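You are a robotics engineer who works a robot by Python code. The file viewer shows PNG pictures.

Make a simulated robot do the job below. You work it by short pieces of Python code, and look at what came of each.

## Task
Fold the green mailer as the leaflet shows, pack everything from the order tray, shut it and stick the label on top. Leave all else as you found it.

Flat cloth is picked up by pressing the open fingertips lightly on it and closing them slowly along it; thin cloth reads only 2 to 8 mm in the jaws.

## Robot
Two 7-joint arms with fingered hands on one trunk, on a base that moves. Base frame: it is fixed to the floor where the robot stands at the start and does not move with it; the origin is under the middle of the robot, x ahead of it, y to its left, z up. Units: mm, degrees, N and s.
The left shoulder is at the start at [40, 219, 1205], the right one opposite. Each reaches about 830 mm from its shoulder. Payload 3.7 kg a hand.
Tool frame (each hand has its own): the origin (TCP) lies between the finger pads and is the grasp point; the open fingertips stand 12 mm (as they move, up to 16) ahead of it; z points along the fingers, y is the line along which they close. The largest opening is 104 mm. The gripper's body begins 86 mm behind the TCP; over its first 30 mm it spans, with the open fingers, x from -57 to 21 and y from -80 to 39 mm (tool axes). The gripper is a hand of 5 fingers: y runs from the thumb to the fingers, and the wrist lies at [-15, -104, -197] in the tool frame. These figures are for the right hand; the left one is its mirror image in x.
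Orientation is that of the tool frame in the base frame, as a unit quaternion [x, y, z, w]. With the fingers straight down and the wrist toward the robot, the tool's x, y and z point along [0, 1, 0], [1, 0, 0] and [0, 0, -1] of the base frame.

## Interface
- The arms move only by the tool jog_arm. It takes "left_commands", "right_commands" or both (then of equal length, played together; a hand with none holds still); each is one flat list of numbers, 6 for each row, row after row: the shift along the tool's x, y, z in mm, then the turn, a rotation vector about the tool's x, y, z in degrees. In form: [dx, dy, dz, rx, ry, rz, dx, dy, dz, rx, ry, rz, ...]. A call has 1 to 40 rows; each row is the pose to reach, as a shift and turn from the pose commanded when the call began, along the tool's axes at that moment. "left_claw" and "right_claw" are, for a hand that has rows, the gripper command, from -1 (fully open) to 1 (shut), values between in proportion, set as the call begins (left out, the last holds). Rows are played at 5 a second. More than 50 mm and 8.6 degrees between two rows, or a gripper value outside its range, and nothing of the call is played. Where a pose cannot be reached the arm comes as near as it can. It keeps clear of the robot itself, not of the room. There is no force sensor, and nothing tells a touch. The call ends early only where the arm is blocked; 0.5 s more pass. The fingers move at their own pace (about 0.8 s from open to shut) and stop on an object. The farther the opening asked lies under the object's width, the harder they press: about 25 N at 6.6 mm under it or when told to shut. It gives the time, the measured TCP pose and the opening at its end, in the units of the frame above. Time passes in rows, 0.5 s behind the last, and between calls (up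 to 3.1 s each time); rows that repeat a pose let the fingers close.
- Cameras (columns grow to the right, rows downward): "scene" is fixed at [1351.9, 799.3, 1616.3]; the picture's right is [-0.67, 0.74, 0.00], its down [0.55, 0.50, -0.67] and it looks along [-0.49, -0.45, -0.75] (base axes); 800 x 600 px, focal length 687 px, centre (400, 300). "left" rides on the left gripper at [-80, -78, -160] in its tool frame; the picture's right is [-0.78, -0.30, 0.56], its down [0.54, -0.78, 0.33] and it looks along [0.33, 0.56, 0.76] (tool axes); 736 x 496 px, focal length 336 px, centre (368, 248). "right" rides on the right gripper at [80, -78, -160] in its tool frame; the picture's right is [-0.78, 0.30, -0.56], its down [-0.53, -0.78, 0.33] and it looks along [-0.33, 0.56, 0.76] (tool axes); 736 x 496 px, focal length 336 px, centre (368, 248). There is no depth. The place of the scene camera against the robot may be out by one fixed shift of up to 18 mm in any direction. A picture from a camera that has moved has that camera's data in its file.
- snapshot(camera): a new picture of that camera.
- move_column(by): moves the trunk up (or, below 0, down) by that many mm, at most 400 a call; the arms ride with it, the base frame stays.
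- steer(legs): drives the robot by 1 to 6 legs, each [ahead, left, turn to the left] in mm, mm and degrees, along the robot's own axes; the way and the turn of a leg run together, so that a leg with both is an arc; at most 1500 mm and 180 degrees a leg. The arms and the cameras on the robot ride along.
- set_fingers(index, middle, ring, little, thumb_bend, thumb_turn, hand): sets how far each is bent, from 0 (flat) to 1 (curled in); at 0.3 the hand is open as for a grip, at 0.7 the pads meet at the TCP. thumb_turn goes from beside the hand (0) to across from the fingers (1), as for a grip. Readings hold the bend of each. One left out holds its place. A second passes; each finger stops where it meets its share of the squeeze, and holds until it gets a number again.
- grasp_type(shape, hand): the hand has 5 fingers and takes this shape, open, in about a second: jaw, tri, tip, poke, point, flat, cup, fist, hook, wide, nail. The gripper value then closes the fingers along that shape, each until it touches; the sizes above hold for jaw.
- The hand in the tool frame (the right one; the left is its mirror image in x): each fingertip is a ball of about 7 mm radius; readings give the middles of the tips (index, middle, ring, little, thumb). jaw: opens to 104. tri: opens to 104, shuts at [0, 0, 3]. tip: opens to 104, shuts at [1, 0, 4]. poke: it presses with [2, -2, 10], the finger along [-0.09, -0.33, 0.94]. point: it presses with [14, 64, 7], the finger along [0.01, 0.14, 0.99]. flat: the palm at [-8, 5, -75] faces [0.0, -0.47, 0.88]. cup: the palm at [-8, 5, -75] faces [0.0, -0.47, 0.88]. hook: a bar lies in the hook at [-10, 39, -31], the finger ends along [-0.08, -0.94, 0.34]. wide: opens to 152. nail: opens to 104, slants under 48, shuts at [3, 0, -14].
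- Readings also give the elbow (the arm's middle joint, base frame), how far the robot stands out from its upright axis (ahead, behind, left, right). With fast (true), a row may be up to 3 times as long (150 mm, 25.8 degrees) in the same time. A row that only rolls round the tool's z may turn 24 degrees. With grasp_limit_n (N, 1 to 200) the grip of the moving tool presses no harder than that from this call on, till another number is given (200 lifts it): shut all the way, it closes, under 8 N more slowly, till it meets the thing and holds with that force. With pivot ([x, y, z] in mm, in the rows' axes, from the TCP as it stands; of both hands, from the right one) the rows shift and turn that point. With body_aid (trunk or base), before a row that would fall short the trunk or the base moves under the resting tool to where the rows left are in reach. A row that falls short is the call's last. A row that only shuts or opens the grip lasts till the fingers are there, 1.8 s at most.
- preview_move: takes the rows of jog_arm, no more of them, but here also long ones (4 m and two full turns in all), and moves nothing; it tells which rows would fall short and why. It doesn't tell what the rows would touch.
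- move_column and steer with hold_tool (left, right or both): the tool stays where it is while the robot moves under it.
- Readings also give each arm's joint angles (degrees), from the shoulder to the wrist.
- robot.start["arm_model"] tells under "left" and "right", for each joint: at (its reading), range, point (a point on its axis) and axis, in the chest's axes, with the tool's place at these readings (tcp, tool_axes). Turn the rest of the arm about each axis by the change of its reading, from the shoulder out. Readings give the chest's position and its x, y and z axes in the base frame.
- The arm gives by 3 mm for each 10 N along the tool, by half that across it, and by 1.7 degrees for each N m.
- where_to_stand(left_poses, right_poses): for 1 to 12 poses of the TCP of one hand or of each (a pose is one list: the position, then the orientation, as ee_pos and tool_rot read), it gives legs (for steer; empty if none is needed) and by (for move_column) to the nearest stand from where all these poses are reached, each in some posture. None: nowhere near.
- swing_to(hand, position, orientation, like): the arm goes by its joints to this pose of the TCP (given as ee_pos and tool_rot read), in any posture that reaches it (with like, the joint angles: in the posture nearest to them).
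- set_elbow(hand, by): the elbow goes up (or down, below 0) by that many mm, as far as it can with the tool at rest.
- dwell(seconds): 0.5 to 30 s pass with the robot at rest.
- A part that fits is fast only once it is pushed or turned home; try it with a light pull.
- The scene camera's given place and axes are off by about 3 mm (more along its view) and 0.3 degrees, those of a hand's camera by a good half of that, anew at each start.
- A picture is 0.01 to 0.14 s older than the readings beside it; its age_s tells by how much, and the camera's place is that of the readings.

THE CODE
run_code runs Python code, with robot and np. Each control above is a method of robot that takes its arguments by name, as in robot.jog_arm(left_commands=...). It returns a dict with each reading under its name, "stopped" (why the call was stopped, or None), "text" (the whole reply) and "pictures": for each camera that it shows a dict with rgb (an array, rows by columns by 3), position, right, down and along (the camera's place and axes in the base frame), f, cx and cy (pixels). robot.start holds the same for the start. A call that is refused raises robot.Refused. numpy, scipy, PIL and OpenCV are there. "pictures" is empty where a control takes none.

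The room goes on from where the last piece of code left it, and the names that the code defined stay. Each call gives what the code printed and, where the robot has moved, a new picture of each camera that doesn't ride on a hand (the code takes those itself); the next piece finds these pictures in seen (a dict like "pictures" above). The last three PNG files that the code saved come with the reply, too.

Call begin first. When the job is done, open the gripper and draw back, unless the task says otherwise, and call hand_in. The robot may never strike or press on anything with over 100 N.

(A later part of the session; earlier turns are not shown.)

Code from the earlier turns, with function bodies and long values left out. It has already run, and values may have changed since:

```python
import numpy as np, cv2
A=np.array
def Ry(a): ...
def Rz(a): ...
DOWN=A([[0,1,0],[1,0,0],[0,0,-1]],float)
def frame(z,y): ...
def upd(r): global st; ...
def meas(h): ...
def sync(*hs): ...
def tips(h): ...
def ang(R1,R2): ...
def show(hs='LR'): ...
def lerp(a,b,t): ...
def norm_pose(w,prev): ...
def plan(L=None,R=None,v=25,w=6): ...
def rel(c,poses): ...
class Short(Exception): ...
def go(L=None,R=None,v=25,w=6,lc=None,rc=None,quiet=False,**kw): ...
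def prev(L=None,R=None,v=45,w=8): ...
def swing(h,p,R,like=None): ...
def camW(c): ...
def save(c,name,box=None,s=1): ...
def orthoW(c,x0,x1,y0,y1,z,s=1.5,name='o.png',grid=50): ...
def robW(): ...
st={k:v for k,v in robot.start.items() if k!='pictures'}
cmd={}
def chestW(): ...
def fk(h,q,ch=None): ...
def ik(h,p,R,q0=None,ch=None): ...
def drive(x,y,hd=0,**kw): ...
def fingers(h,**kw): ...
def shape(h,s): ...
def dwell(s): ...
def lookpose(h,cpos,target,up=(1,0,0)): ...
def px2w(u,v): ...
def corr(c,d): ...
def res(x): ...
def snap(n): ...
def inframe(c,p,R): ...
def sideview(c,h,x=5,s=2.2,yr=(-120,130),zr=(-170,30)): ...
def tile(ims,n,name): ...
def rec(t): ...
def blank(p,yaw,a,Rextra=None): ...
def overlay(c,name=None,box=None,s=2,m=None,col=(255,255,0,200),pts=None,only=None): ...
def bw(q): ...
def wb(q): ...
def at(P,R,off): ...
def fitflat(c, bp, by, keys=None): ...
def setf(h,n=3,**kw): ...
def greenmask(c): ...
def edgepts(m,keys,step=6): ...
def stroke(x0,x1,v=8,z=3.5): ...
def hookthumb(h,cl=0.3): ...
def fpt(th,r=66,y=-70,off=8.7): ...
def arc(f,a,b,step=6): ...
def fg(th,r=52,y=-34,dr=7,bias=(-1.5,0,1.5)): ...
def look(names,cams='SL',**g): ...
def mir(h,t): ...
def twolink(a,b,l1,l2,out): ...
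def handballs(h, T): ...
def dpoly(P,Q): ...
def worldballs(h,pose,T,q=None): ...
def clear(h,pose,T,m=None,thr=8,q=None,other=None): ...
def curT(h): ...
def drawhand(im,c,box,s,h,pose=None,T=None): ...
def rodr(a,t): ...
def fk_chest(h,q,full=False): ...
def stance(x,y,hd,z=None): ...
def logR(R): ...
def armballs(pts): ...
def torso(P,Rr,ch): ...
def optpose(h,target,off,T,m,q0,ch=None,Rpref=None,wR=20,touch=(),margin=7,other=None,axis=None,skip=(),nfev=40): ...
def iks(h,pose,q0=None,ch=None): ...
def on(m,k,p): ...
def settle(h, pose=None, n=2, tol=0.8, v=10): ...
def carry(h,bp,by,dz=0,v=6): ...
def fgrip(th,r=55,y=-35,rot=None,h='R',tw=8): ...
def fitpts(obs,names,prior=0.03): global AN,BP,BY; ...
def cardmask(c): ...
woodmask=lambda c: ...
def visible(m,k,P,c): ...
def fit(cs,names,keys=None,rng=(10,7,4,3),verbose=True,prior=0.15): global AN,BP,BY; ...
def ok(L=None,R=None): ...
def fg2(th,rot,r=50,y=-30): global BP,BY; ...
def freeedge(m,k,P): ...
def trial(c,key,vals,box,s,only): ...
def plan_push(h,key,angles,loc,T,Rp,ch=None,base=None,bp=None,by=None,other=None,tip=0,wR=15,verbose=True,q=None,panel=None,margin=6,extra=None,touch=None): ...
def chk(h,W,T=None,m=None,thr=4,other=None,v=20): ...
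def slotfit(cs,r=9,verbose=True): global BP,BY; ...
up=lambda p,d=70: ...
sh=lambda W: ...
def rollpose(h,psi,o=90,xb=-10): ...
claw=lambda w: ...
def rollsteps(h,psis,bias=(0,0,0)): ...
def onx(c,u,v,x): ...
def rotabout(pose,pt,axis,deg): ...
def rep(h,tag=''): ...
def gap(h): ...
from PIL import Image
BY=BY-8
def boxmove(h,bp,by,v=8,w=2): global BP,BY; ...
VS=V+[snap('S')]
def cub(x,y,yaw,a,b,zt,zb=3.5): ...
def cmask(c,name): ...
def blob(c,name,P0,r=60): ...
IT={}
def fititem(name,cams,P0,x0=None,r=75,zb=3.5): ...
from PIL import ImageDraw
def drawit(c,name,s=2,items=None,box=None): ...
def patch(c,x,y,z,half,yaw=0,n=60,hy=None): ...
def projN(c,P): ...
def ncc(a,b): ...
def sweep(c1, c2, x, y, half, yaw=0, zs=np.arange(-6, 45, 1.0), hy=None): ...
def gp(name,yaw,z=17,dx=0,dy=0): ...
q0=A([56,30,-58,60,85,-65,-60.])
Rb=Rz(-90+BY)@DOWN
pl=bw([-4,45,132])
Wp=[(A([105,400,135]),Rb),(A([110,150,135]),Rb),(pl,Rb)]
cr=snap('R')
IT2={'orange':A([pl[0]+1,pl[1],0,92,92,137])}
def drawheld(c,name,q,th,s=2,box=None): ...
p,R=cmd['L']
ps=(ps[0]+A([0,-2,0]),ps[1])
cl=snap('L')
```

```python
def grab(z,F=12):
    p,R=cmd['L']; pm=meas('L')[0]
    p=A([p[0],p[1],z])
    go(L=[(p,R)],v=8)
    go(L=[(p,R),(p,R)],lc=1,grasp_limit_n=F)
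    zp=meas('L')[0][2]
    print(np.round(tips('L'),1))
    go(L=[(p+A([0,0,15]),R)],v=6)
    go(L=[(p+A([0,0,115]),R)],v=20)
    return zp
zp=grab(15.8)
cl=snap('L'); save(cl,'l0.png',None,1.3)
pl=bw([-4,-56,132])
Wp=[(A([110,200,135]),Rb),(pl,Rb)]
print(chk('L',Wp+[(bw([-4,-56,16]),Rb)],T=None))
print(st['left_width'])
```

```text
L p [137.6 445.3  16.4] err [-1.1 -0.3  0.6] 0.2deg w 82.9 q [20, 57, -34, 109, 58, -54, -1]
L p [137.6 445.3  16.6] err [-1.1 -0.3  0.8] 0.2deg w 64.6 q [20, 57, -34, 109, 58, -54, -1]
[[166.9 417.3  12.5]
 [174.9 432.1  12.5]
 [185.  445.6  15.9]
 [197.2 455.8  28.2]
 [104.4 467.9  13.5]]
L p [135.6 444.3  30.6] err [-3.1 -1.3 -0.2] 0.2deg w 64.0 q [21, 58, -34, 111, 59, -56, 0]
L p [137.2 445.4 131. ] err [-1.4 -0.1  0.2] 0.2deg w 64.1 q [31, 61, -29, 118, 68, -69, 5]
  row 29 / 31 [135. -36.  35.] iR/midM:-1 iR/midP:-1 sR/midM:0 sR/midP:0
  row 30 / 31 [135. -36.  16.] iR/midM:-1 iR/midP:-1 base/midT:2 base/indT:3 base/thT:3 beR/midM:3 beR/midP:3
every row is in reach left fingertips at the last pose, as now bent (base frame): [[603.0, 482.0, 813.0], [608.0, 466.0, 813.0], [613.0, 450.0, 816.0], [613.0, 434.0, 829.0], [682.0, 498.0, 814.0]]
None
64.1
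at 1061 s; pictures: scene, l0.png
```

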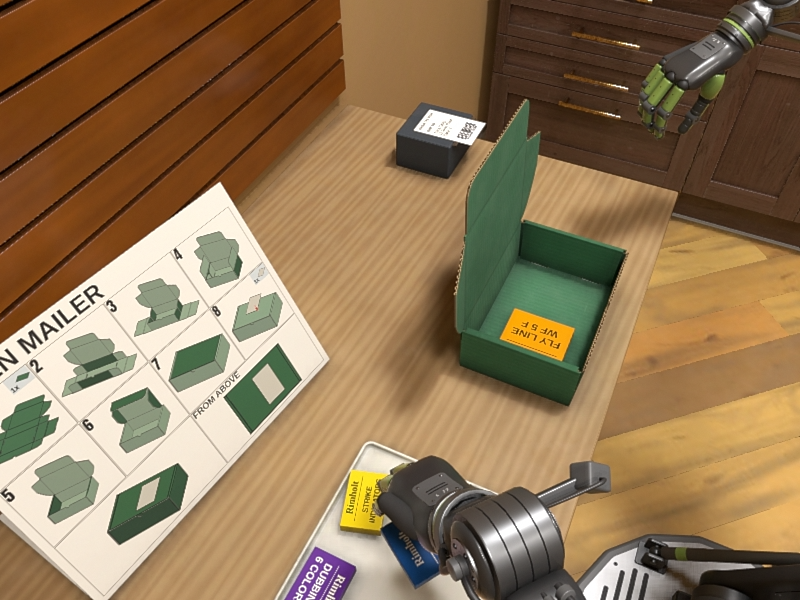

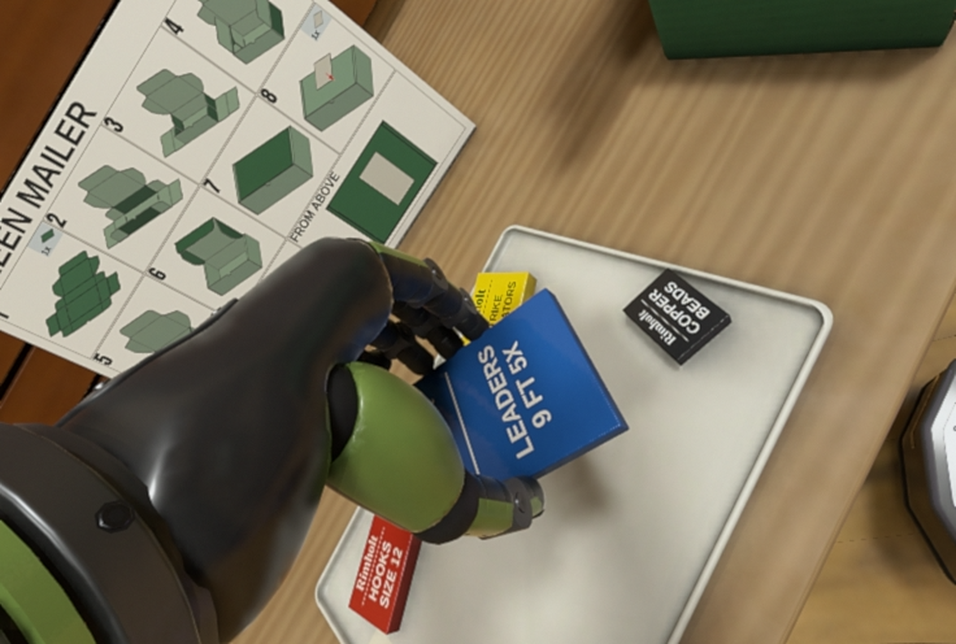

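```python
def put(xy,z,wopen,R=None,via=True):
    R=Rb if R is None else R
    pl=bw([xy[0],xy[1],132])
    go(L=([(A([110,200,135]),R)] if via else [])+[(pl,R)],v=35,w=7)
    go(L=[(A([pl[0],pl[1],z+22]),R)],v=20); settle('L',(A([pl[0],pl[1],z+22]),R))
    p,R_=cmd['L']
    go(L=[(p+A([0,0,-22]),R_)],v=7)
    ps=cmd['L']
    go(L=[ps,ps],lc=claw(wopen))
    print(np.round([wb(t) for t in tips('L')],1))
    go(L=[up(ps,25)],v=10); go(L=[(A([ps[0][0],ps[0][1],135]),ps[1])],v=25)
put((-4,-53),zp-1.7,73)
cl=snap('L'); save(cl,'l0.png',None,1.3); cbox=[cl,snap('R'),snap('S')]
ps=gp('black',-22,z=16.5,dx=3); ps=(ps[0]+A([-1,-1.5,0]),ps[1])
go(L=[(A([110,200,140]),Rb),up(ps,115)],v=35,w=7,lc=claw(60))
go(L=[up(ps,28)],v=20); settle('L')
print(np.round(tips('L'),1))
cl=snap('L'); drawit(cl,'l.png',2,{k:v for k,v in IT.items() if k not in('orange','blue')})
```

```text
L p [135.8 -33.5 131.3] err [ 1.1 -0.7 -0.7] 0.1deg w 64.1 q [69, -11, -69, 63, 76, -67, -26]
L p [132.7 -33.1  37.3] err [-2.  -0.3  0.4] 0.3deg w 64.1 q [68, -10, -87, 56, 87, -50, -32]
L p [135.4 -32.1  14.8] err [-0.7 -0.7  1.2] 0.3deg w 64.0 q [66, -11, -87, 53, 87, -49, -35]
L p [134.  -32.4  14.1] err [-2.2 -0.9  0.5] 0.3deg w 72.9 q [66, -11, -87, 53, 87, -49, -35]
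[[-10.5 -96.4  10. ]
 [  5.7 -95.5  10.5]
 [ 23.4 -93.8  13.4]
 [ 38.4 -96.5  27. ]
 [ -5.4  -6.7  10.3]]
L p [134.6 -32.4  39.9] err [-1.5 -0.9  1.3] 0.3deg w 73.7 q [68, -10, -86, 56, 87, -51, -32]
L p [135.2 -32.3 134.9] err [-1.  -0.9 -0.1] 0.3deg w 73.7 q [79, -8, -85, 64, 91, -56, -24]
L p [123.3 348.7 132.6] err [-1.4 -2.5  1.1] 0.3deg w 60.3 q [71, 58, -81, 128, 49, -65, 53]
L p [122.7 351.   44.5] err [-2.1 -0.2  0. ] 0.3deg w 60.3 q [62, 56, -87, 122, 36, -57, 56]
[[156.4 330.2  43. ]
 [163.3 346.4  42.6]
 [171.  363.2  45.3]
 [173.  376.2  57.8]
 [ 88.8 365.1  44.5]]
at 1080 s; pictures: scene, l0.png, l.png
```

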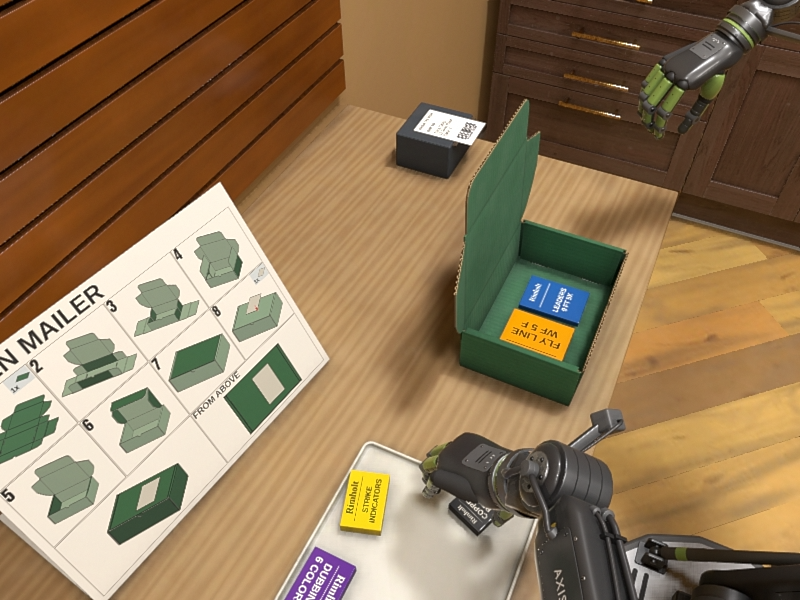

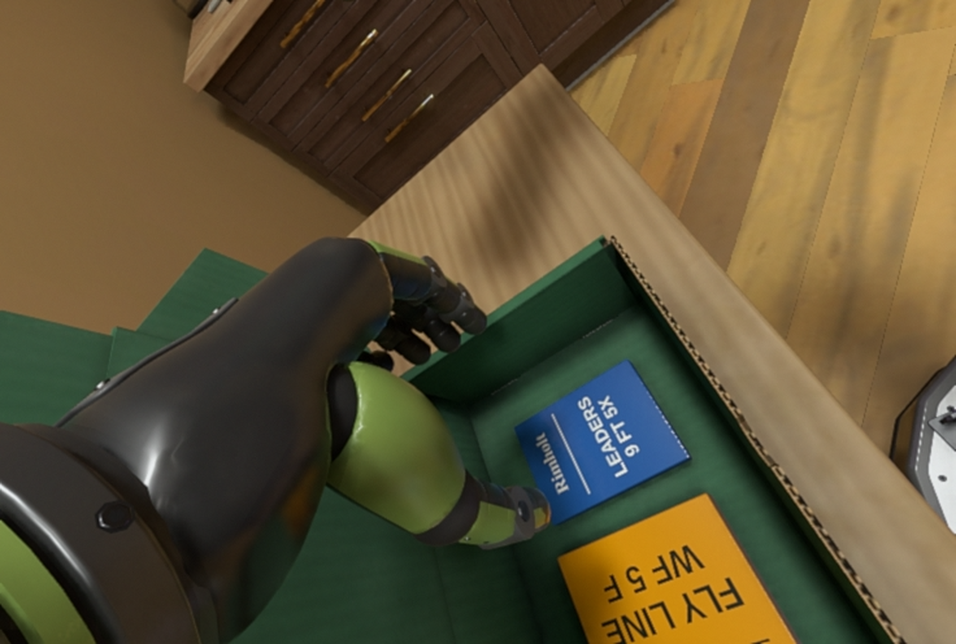

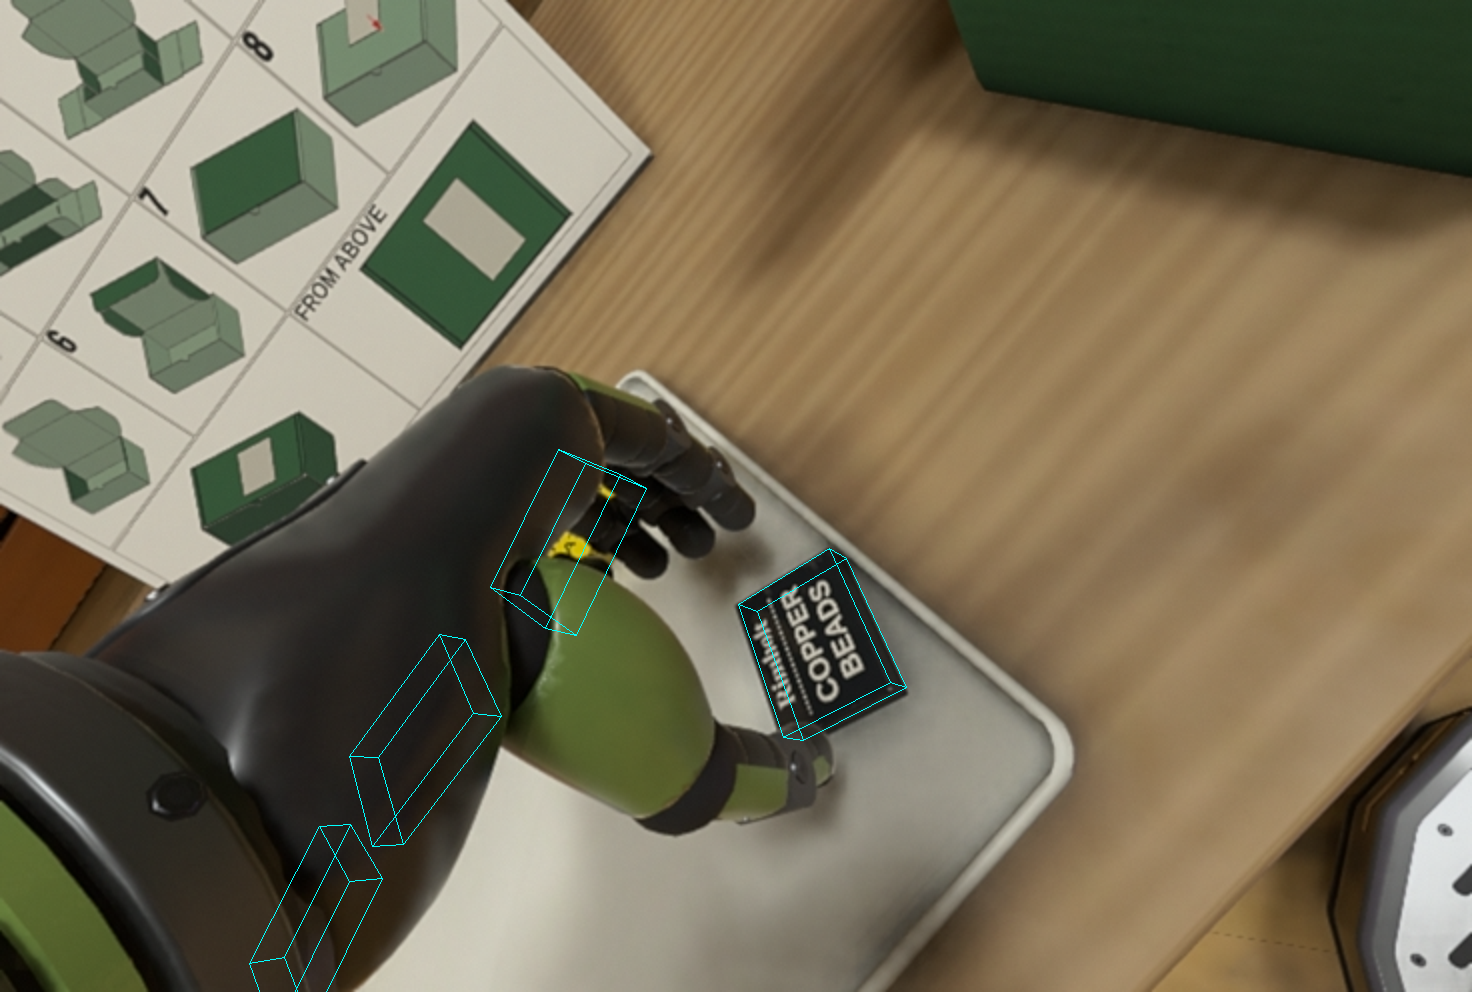

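```python
ims=[]
for c in (cl,VS[0],VS[3],VS[4]):
    orthoW(c,90,300,290,400,10,s=4,name='o.png',grid=10); ims.append(Image.open('o.png').copy())
W_=sum(i.width for i in ims); out=Image.new('RGB',(W_,ims[0].height)); x=0
for i in ims: out.paste(i,(x,0)); x+=i.width
out.save('o.png'); print(out.size)
```

```text
(1760, 840)
at 1080 s; pictures: o.png
```

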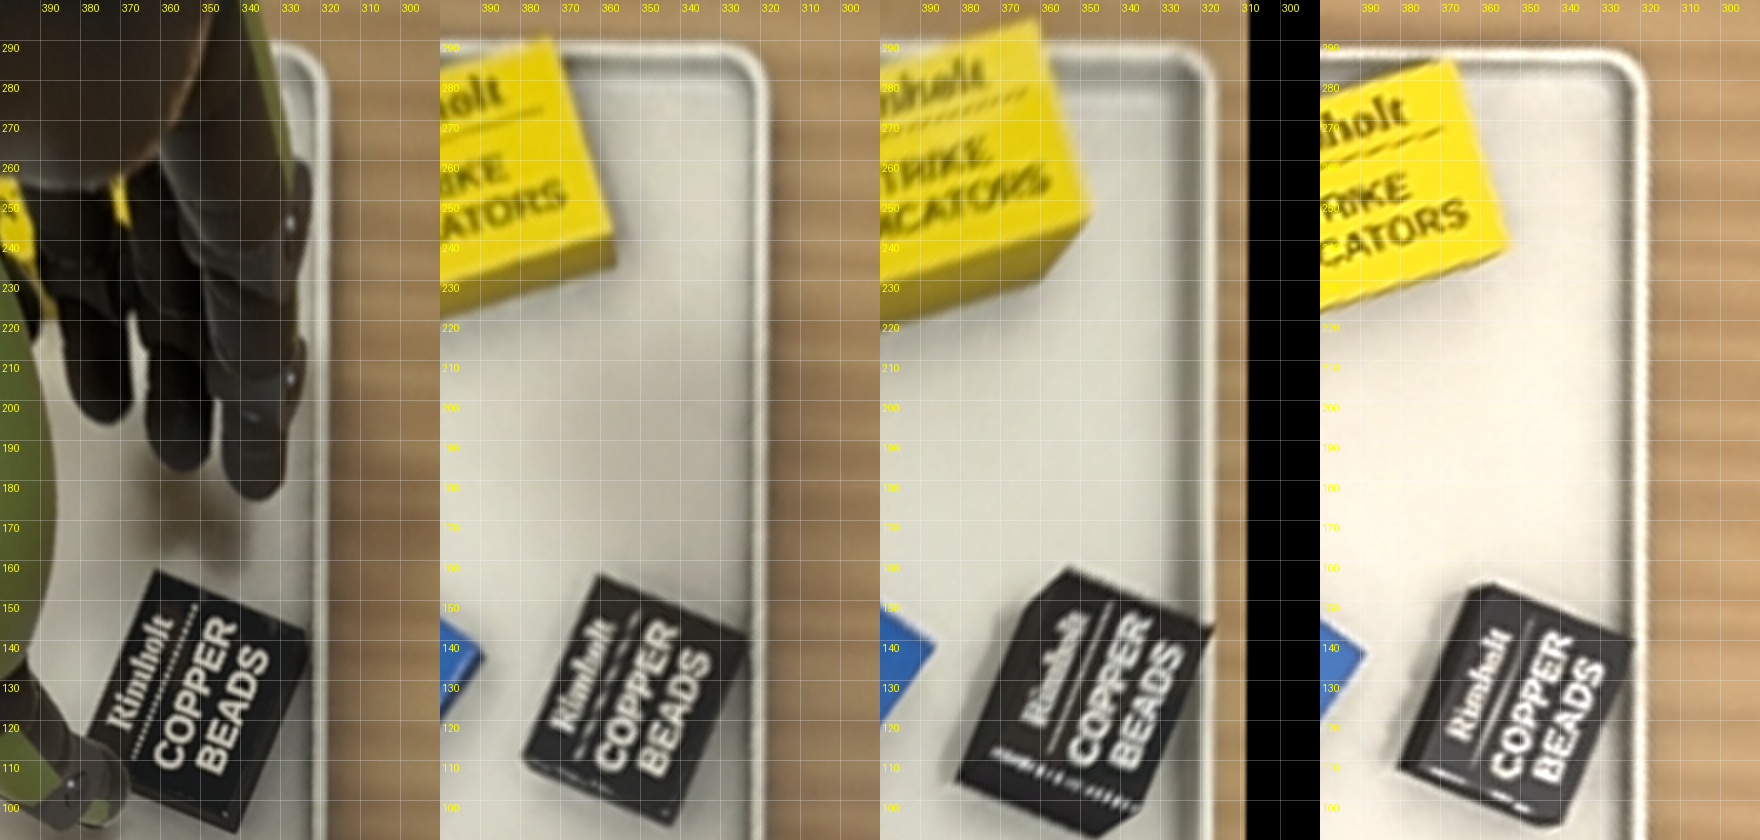

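```python
p,R=cmd['L']
go(L=[(p+A([1.5,2.5,0]),R)],v=5)
zp=grab(16.0)
cl=snap('L'); save(cl,'l0.png',None,1.3)
print(st['left_width'])
Pm=inframe if False else None
for nm in ('orange','blue'):
    P0=bw([-4,45,21]) if nm=='orange' else bw([-4,-53,14])
    q,n,e=fititem(nm,cbox,P0,x0=[P0[0],P0[1],0,92,92 if nm=='orange' else 65,P0[2]],r=75,zb=1.8)
    print(nm,np.round(q,1),np.round(wb([q[0],q[1],0]),1),n,e)
```

```text
L p [125.7 352.3  45.5] err [-2.6 -1.1 -0.6] 0.2deg w 60.3 q [62, 56, -87, 121, 36, -56, 56]
L p [127.6 350.9  16.1] err [-0.7 -2.5  0.1] 0.3deg w 60.2 q [60, 55, -90, 118, 32, -53, 58]
L p [127.4 351.1  16.2] err [-0.9 -2.4  0.2] 0.3deg w 44.3 q [60, 55, -90, 118, 32, -53, 58]
[[153.4 334.7  12.3]
 [159.8 349.9  12.1]
 [160.9 367.   15.4]
 [167.  380.4  28.1]
 [ 99.5 362.5  12.1]]
L p [128.7 352.2  32.2] err [ 0.4 -1.3  1.2] 0.3deg w 43.8 q [62, 56, -89, 120, 34, -55, 57]
L p [127.6 351.  130.7] err [-0.7 -2.4 -0.3] 0.3deg w 44.2 q [73, 59, -83, 127, 50, -64, 52]
44.2
orange [136.2  64.9  -0.9  88.   65.   31.9] [-4.1 44.7  0. ] 2 12.72199384402284
blue [135.1 -28.    1.3  91.4  57.6  14.9] [ -3.7 -48.2   0. ] 3 17.020803397418003
at 1085 s; pictures: scene, l0.png
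```

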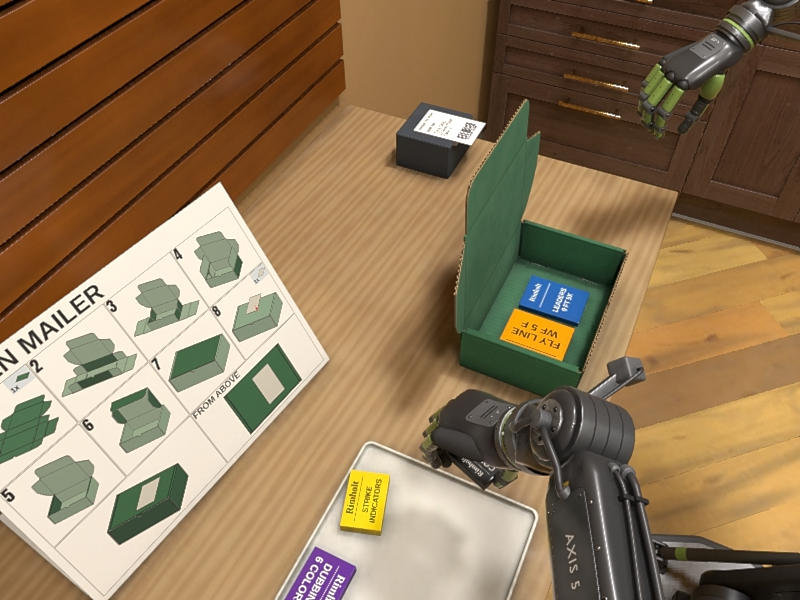

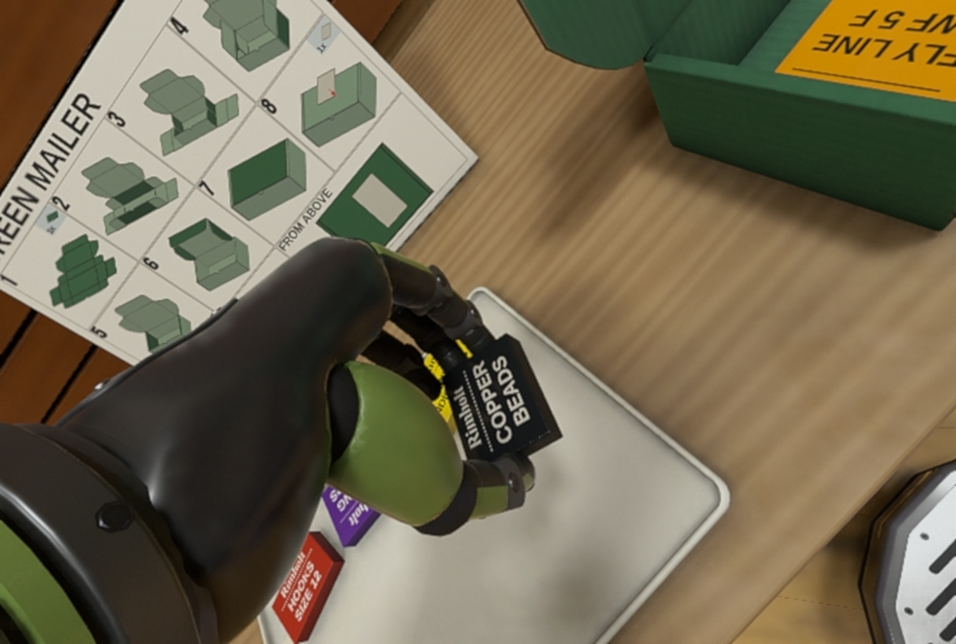

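```python
put((-26,45),zp+17.8,56)
cl=snap('L'); save(cl,'l0.png',None,1.3)
ps=gp('yellow',-73.4,z=18,dx=-4); ps=(ps[0]+A([-1,-1,0]),ps[1])
go(L=[(A([110,200,140]),Rb),(A([170,360,135]),ps[1]),up(ps,115)],v=35,w=7,lc=claw(86))
go(L=[up(ps,28)],v=20); settle('L')
print(np.round(tips('L'),1))
cl=snap('L'); drawit(cl,'l.png',2,{k:v for k,v in IT.items() if k in('yellow','red','purple')})
```

```text
L p [113.1  63.9 130.7] err [-1.2 -1.6 -1.3] 0.1deg w 44.2 q [79, 11, -87, 88, 90, -55, -18]
L p [112.4  64.9  55.2] err [-2.  -0.7 -0.8] 0.1deg w 44.2 q [72, 10, -91, 83, 86, -48, -22]
L p [114.5  65.1  35.5] err [-0.9 -2.  -0.4] 0.1deg w 44.2 q [70, 10, -92, 81, 86, -47, -24]
L p [114.7  65.1  35.7] err [-0.8 -1.9 -0.2] 0.1deg w 55.6 q [70, 10, -92, 81, 86, -47, -24]
[[-31.6   9.6  31.3]
 [-14.7   9.7  30.9]
 [  2.3   8.4  34.2]
 [ 15.7   6.3  47.6]
 [-25.4  79.6  32. ]]
L p [114.   65.2  62.4] err [-1.4 -1.8  1.5] 0.1deg w 55.9 q [72, 10, -90, 84, 86, -50, -22]
L p [114.8  65.8 134.8] err [-0.7 -1.2 -0.2] 0.1deg w 55.9 q [80, 11, -86, 88, 91, -55, -18]
L p [243.4 392.3 132.2] err [-2.  -2.7 -0.8] 0.3deg w 86.0 q [77, 46, -78, 75, 109, -64, -51]
L p [244.  394.7  46.7] err [-1.4 -0.3  0.7] 0.3deg w 86.0 q [68, 43, -79, 70, 108, -58, -59]
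[[253.9 345.3  41.7]
 [269.9 350.9  41.5]
 [286.9 354.9  45.3]
 [298.8 360.2  60.2]
 [230.9 444.1  43. ]]
at 1101 s; pictures: scene, l0.png, l.png
```

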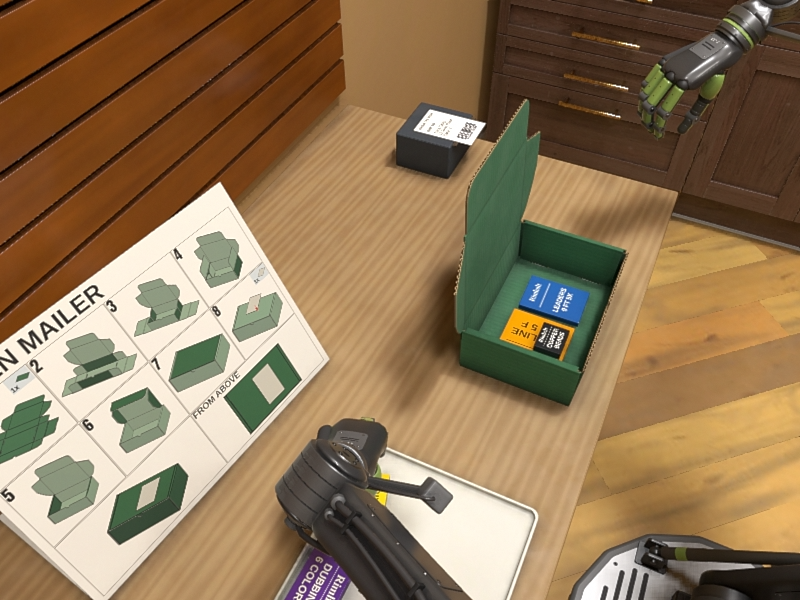

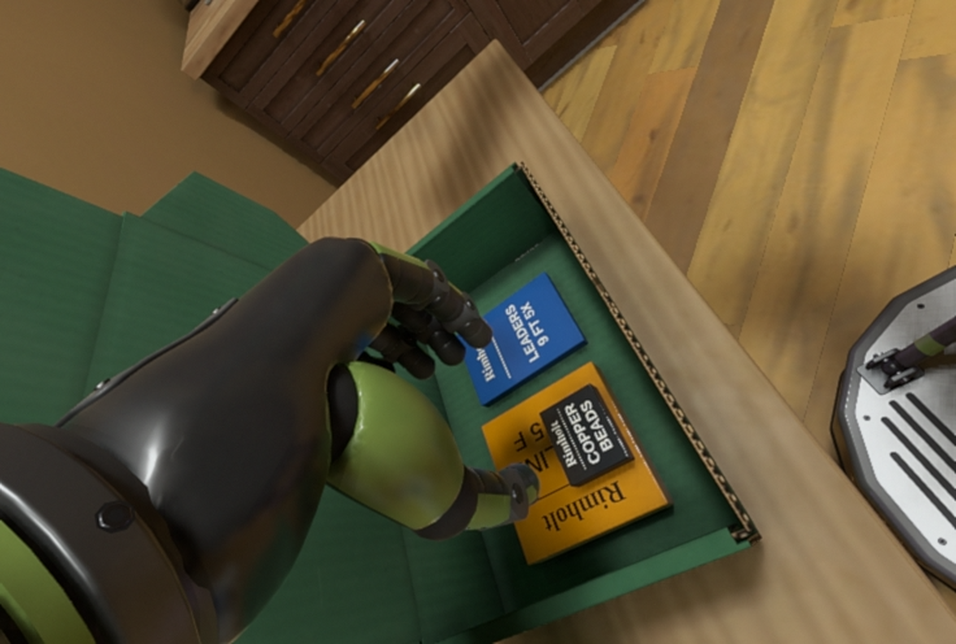

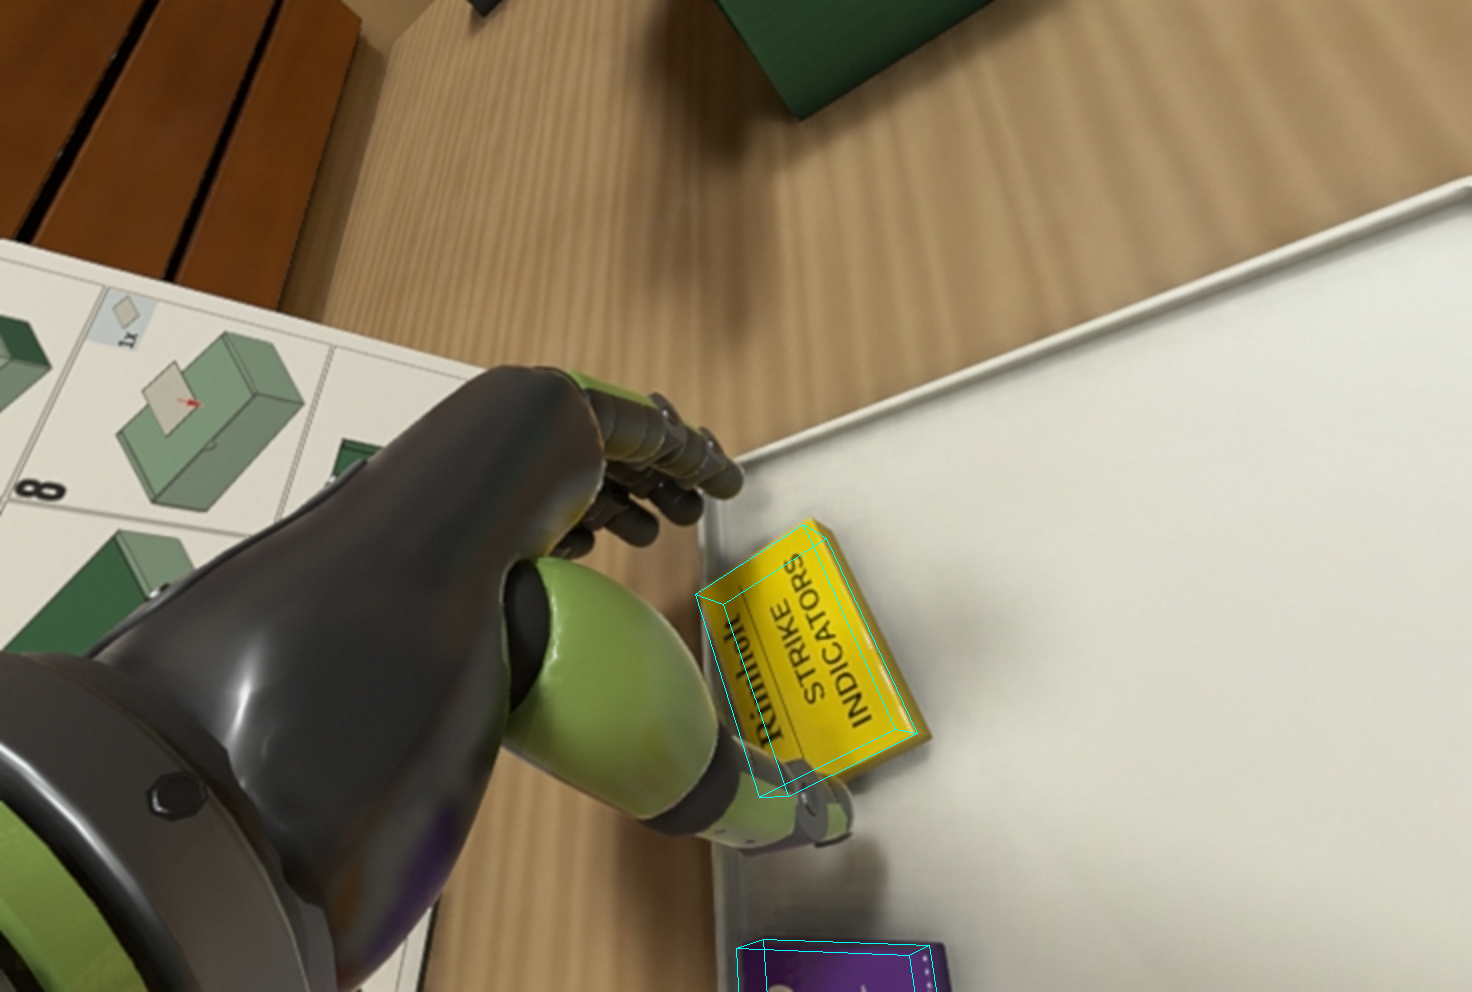

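```python
p,R=cmd['L']
go(L=[(p+A([-1.5,1,0]),R)],v=5)
zp=grab(20.8)
cl=snap('L'); save(cl,'l0.png',None,1.3)
w=st['left_width']; print(w)
assert 60<w<80
put((-30,-51),zp+10.8,w+9)
cl=snap('L'); save(cl,'l1.png',None,1.3)
ps=gp('red',16.5,z=16.5,dx=-2); ps=(ps[0]+A([-2,0,0]),ps[1])
go(L=[(A([110,200,140]),Rb),(A([170,450,135]),Rz(-30)@DOWN),up(ps,115)],v=35,w=7,lc=claw(58))
go(L=[up(ps,28)],v=20); settle('L')
print(np.round(tips('L'),1))
cl=snap('L'); drawit(cl,'l.png',2,{k:v for k,v in IT.items() if k in('red','purple')})
```

```text
L p [243.7 394.   45.7] err [-1.6 -2.3  0.4] 0.3deg w 86.0 q [68, 43, -79, 70, 108, -58, -59]
L p [245.4 396.2  22.1] err [ 0.1 -0.1  1.3] 0.3deg w 86.0 q [66, 41, -79, 67, 108, -56, -61]
L p [245.4 396.   22.5] err [ 0.1 -0.3  1.7] 0.3deg w 69.1 q [66, 41, -79, 67, 108, -56, -61]
[[252.  353.8  17.8]
 [268.1 358.   18.4]
 [284.9 363.6  22.4]
 [296.4 372.2  33.5]
 [232.9 435.1  19.7]]
L p [243.8 395.3  36.1] err [-1.5 -1.   0.3] 0.4deg w 69.0 q [67, 42, -80, 68, 108, -57, -60]
L p [243.2 394.5 136.7] err [-2.1 -1.7  0.9] 0.2deg w 68.5 q [78, 46, -79, 76, 109, -64, -51]
68.5
L p [106.9 -30.1 132.5] err [-1.9  0.3  0.5] 0.1deg w 68.5 q [80, -6, -87, 73, 88, -55, -16]
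L p [108.2 -31.5  55.1] err [-0.6 -1.1 -0.2] 0.1deg w 68.5 q [72, -7, -91, 67, 86, -49, -22]
L p [108.9 -31.1  33.1] err [-0.7 -0.5  0.7] 0.1deg w 68.6 q [69, -8, -92, 64, 85, -47, -24]
L p [108.7 -31.2  33.5] err [-0.8 -0.5  1.1] 0.1deg w 76.3 q [69, -8, -92, 64, 85, -47, -24]
[[-34.9 -97.7  29.6]
 [-19.3 -97.7  29.8]
 [ -2.8 -98.   32.4]
 [ 11.8 -97.3  48.2]
 [-30.4  -4.8  29.8]]
L p [109.1 -31.5  58.3] err [-0.5 -0.8  0.9] 0.1deg w 76.3 q [73, -7, -92, 67, 87, -48, -21]
L p [107.7 -32.3 136.9] err [-1.9 -1.7  1.9] 0.1deg w 76.3 q [80, -6, -87, 72, 90, -54, -16]
L p [230.  607.2 131.7] err [-1.5 -1.1  0.2] 0.3deg w 57.9 q [77, 70, -84, 96, 56, -58, 52]
L p [230.9 605.7  44.2] err [-0.7 -2.6 -0.3] 0.3deg w 57.9 q [67, 67, -86, 91, 48, -48, 58]
[[268.5 613.3  41.1]
 [264.  628.4  40.8]
 [259.7 645.1  43.3]
 [257.7 660.2  57. ]
 [195.5 597.6  41. ]]
at 1126 s; pictures: scene, l0.png, l1.png, l.png
```

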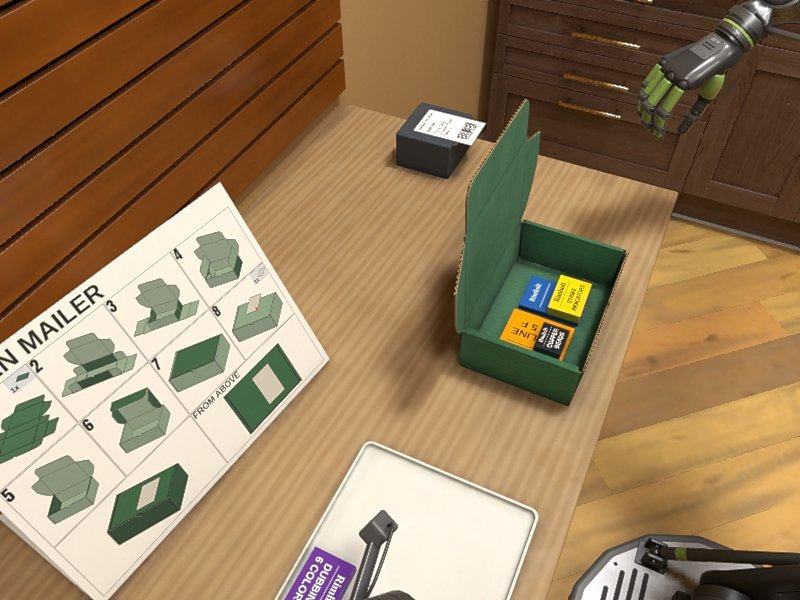

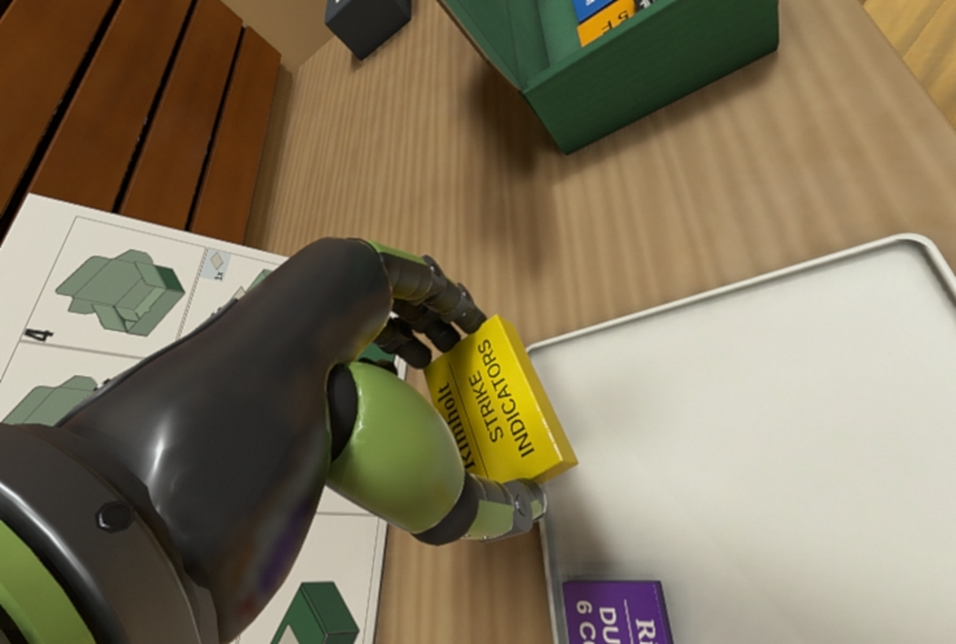

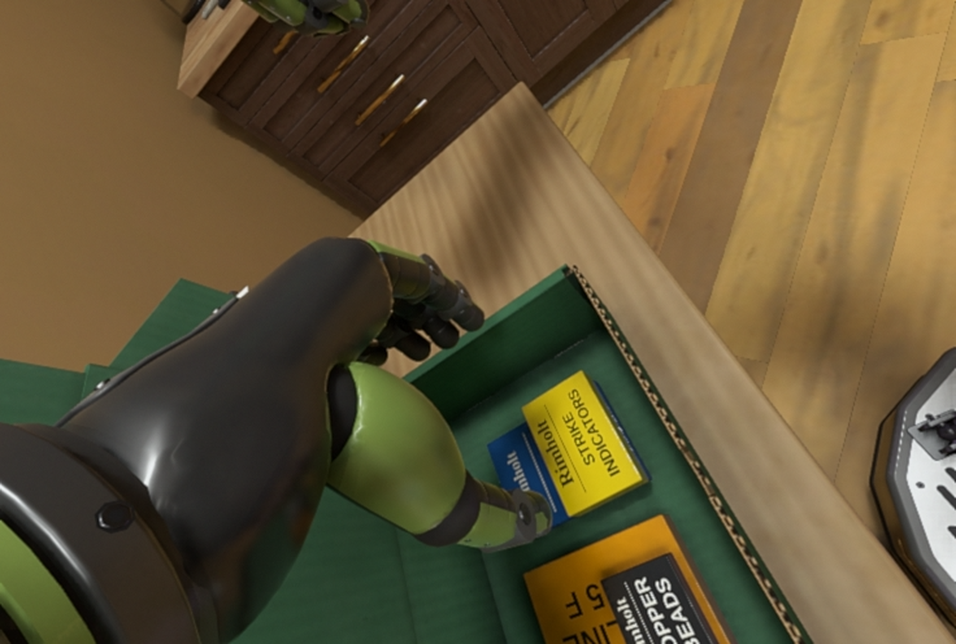

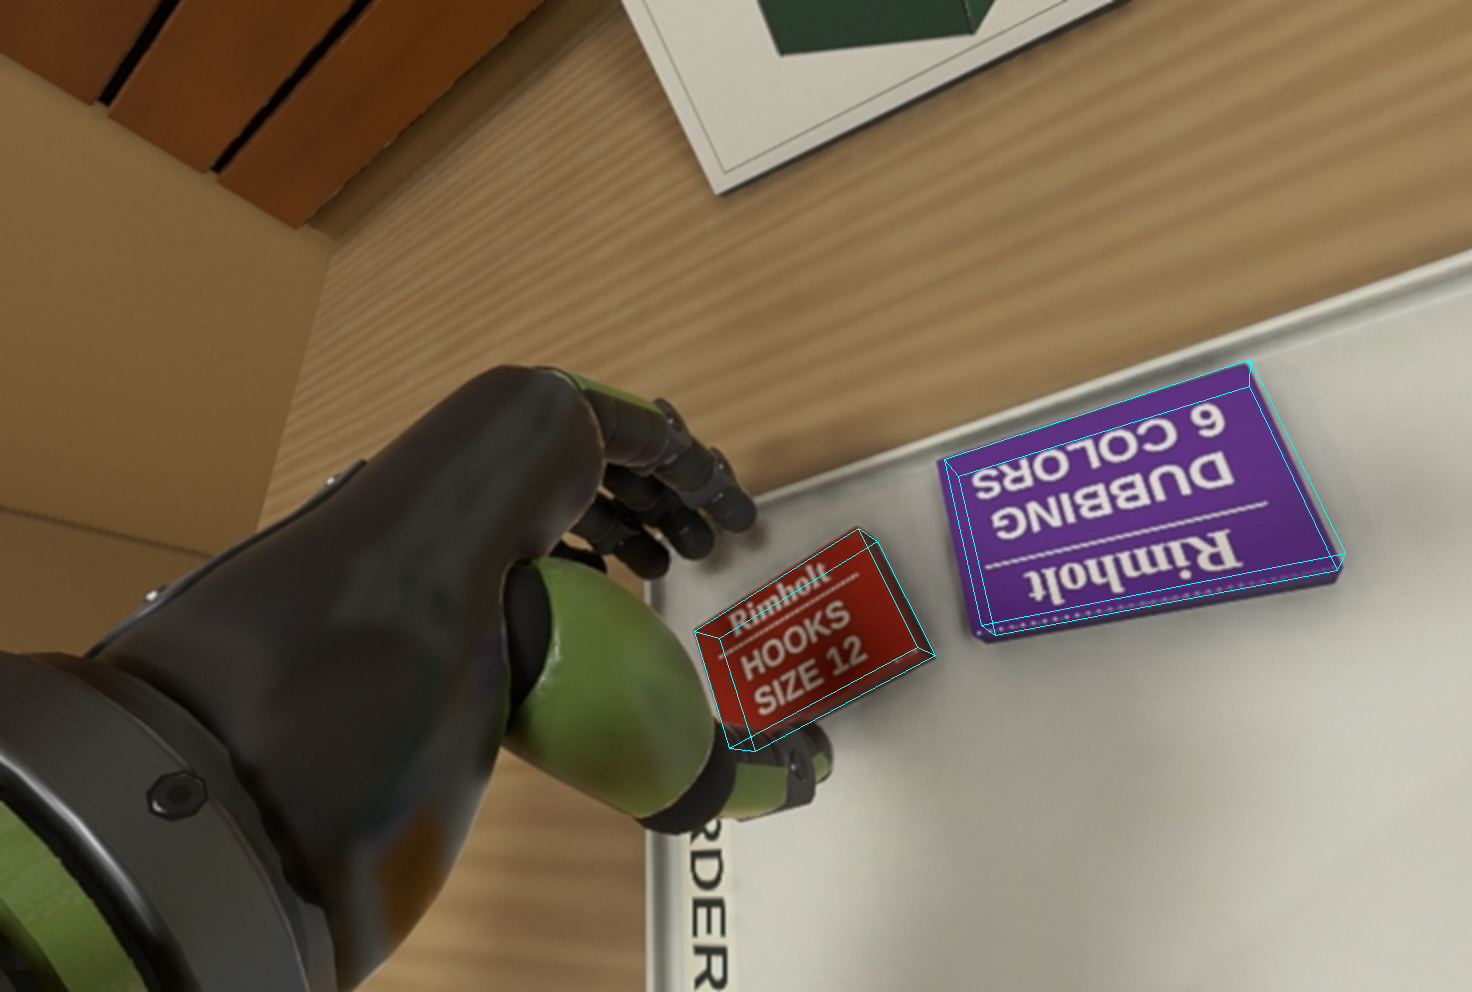

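```python
IT['purple'][0]-=1.5; IT['purple'][1]+=0.5
print(iks('L',gp('red',-73.5),q0), iks('L',gp('purple',-90),q0))
p,R=cmd['L']
ps=gp('purple',-90,z=17.5,dx=-4)
Wp=[(p+A([0,0,50]),R),(A([235,540,100]),Rz(-45)@DOWN),up(ps,70)]
print(ok(L=Wp+[ps])[:150])
go(L=Wp,v=30,w=7,lc=claw(88))
go(L=[up(ps,28)],v=15); settle('L')
print(np.round(tips('L'),1))
cl=snap('L'); drawit(cl,'l.png',2,{k:v for k,v in IT.items() if k in('red','purple')})
```

```text
(array([ 57.49637512,  40.91890093, -40.57193208,  30.47392106,  92.79351763, -84.84039942, -96.58952801]), 0.3) (array([  60.65870325,   32.23341253,  -46.21812559,   32.13180613,   91.61027903,  -88.44912508, -100.42909297]), 0.3)
every row is in reach left fingertips at the last pose, as now bent (base frame): [[1165.0, 537.0, 815.0], [1169.0, 521.0, 815.0], [1174.0, 505.0, 818
L p [244.7 513.1  87.5] err [-0.3 -1.9  0. ] 0.4deg w 87.8 q [73, 43, -76, 47, 117, -83, -92]
L p [242.7 514.4  46. ] err [-2.3 -0.6  0.5] 0.4deg w 87.8 q [69, 40, -75, 42, 116, -81, -97]
[[239.6 465.4  41.5]
 [256.  466.7  41.9]
 [271.7 463.7  44.9]
 [287.6 464.3  61.5]
 [245.  568.1  41.4]]
at 1132 s; pictures: scene, l.png
```

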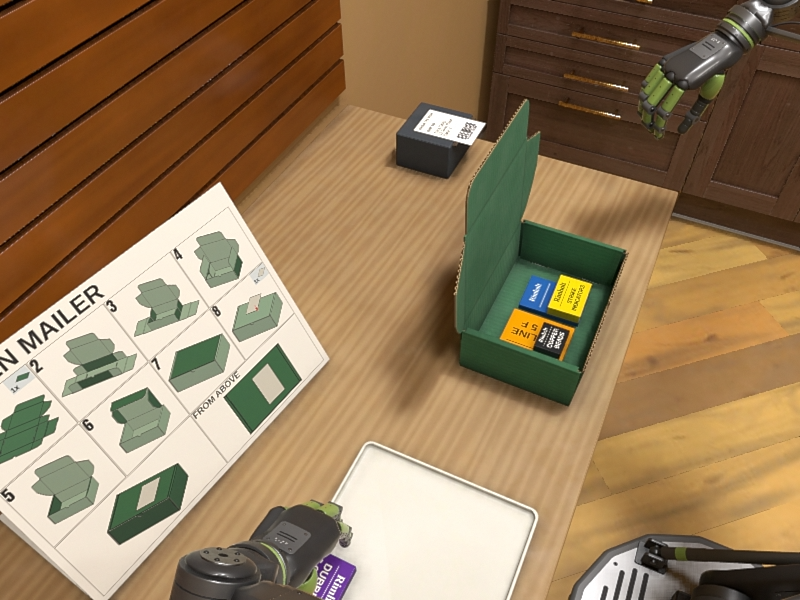

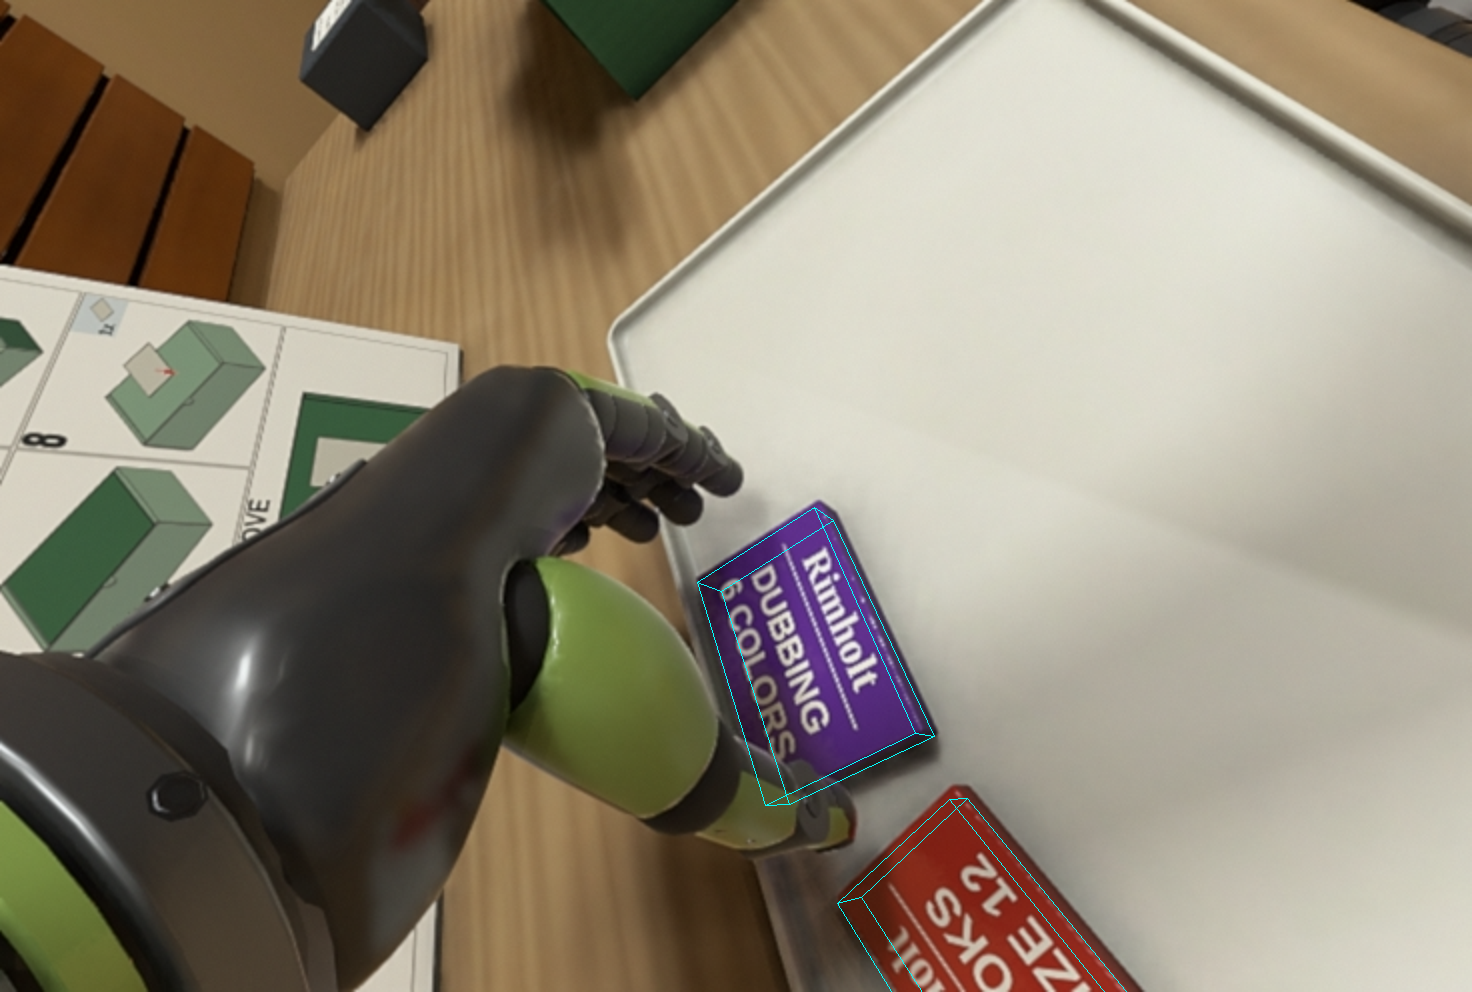

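```python
p,R=cmd['L']
go(L=[(p+A([-1,-4,0]),R)],v=5)
print(np.round(tips('L'),1))
zp=grab(16.5)
cl=snap('L'); save(cl,'l0.png',None,1.3)
w=st['left_width']; print(w)
assert 68<w<86
go(L=[(A([150,400,135]),Rb)],v=30)
print(chk('L',[(A([110,200,135]),Rb),(A([120,100,135]),Rb),(bw([17,46,132]),Rb),(bw([17,46,36]),Rb)]))
```

```text
L p [243.9 512.5  44.8] err [-2.  -0.1 -0.2] 0.3deg w 87.8 q [69, 40, -74, 41, 116, -81, -96]
[[238.3 462.   41. ]
 [254.7 463.2  41.4]
 [270.4 460.2  44.4]
 [286.3 460.7  61. ]
 [244.  564.7  40.9]]
L p [244.7 511.3  16.3] err [-1.2 -1.3 -0.2] 0.4deg w 87.8 q [66, 37, -74, 36, 116, -80, -100]
L p [244.7 511.4  16.4] err [-1.2 -1.2 -0.1] 0.4deg w 76.0 q [67, 37, -74, 36, 116, -80, -100]
[[237.9 466.5  12.9]
 [255.5 466.8  12.7]
 [271.6 466.5  16.9]
 [286.8 468.2  28.7]
 [244.  555.2  13.1]]
L p [244.4 511.6  32.6] err [-1.6 -1.   1.1] 0.3deg w 76.3 q [70, 39, -78, 40, 119, -80, -98]
L p [244.4 511.9 131.9] err [-1.5 -0.7  0.4] 0.3deg w 75.3 q [78, 45, -75, 51, 117, -86, -87]
75.3
L p [148.6 399.5 136.7] err [-1.4 -0.5  1.7] 0.3deg w 75.3 q [76, 56, -80, 94, 114, -69, -61]
every row is in reach left fingertips at the last pose, as now bent (base frame): [[701.0, 488.0, 833.0], [706.0, 471.0, 833.0], [712.0, 456.0, 837.0], [717.0, 443.0, 850.0], [789.0, 508.0, 834.0]]
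None
at 1140 s; pictures: scene, l0.png
```

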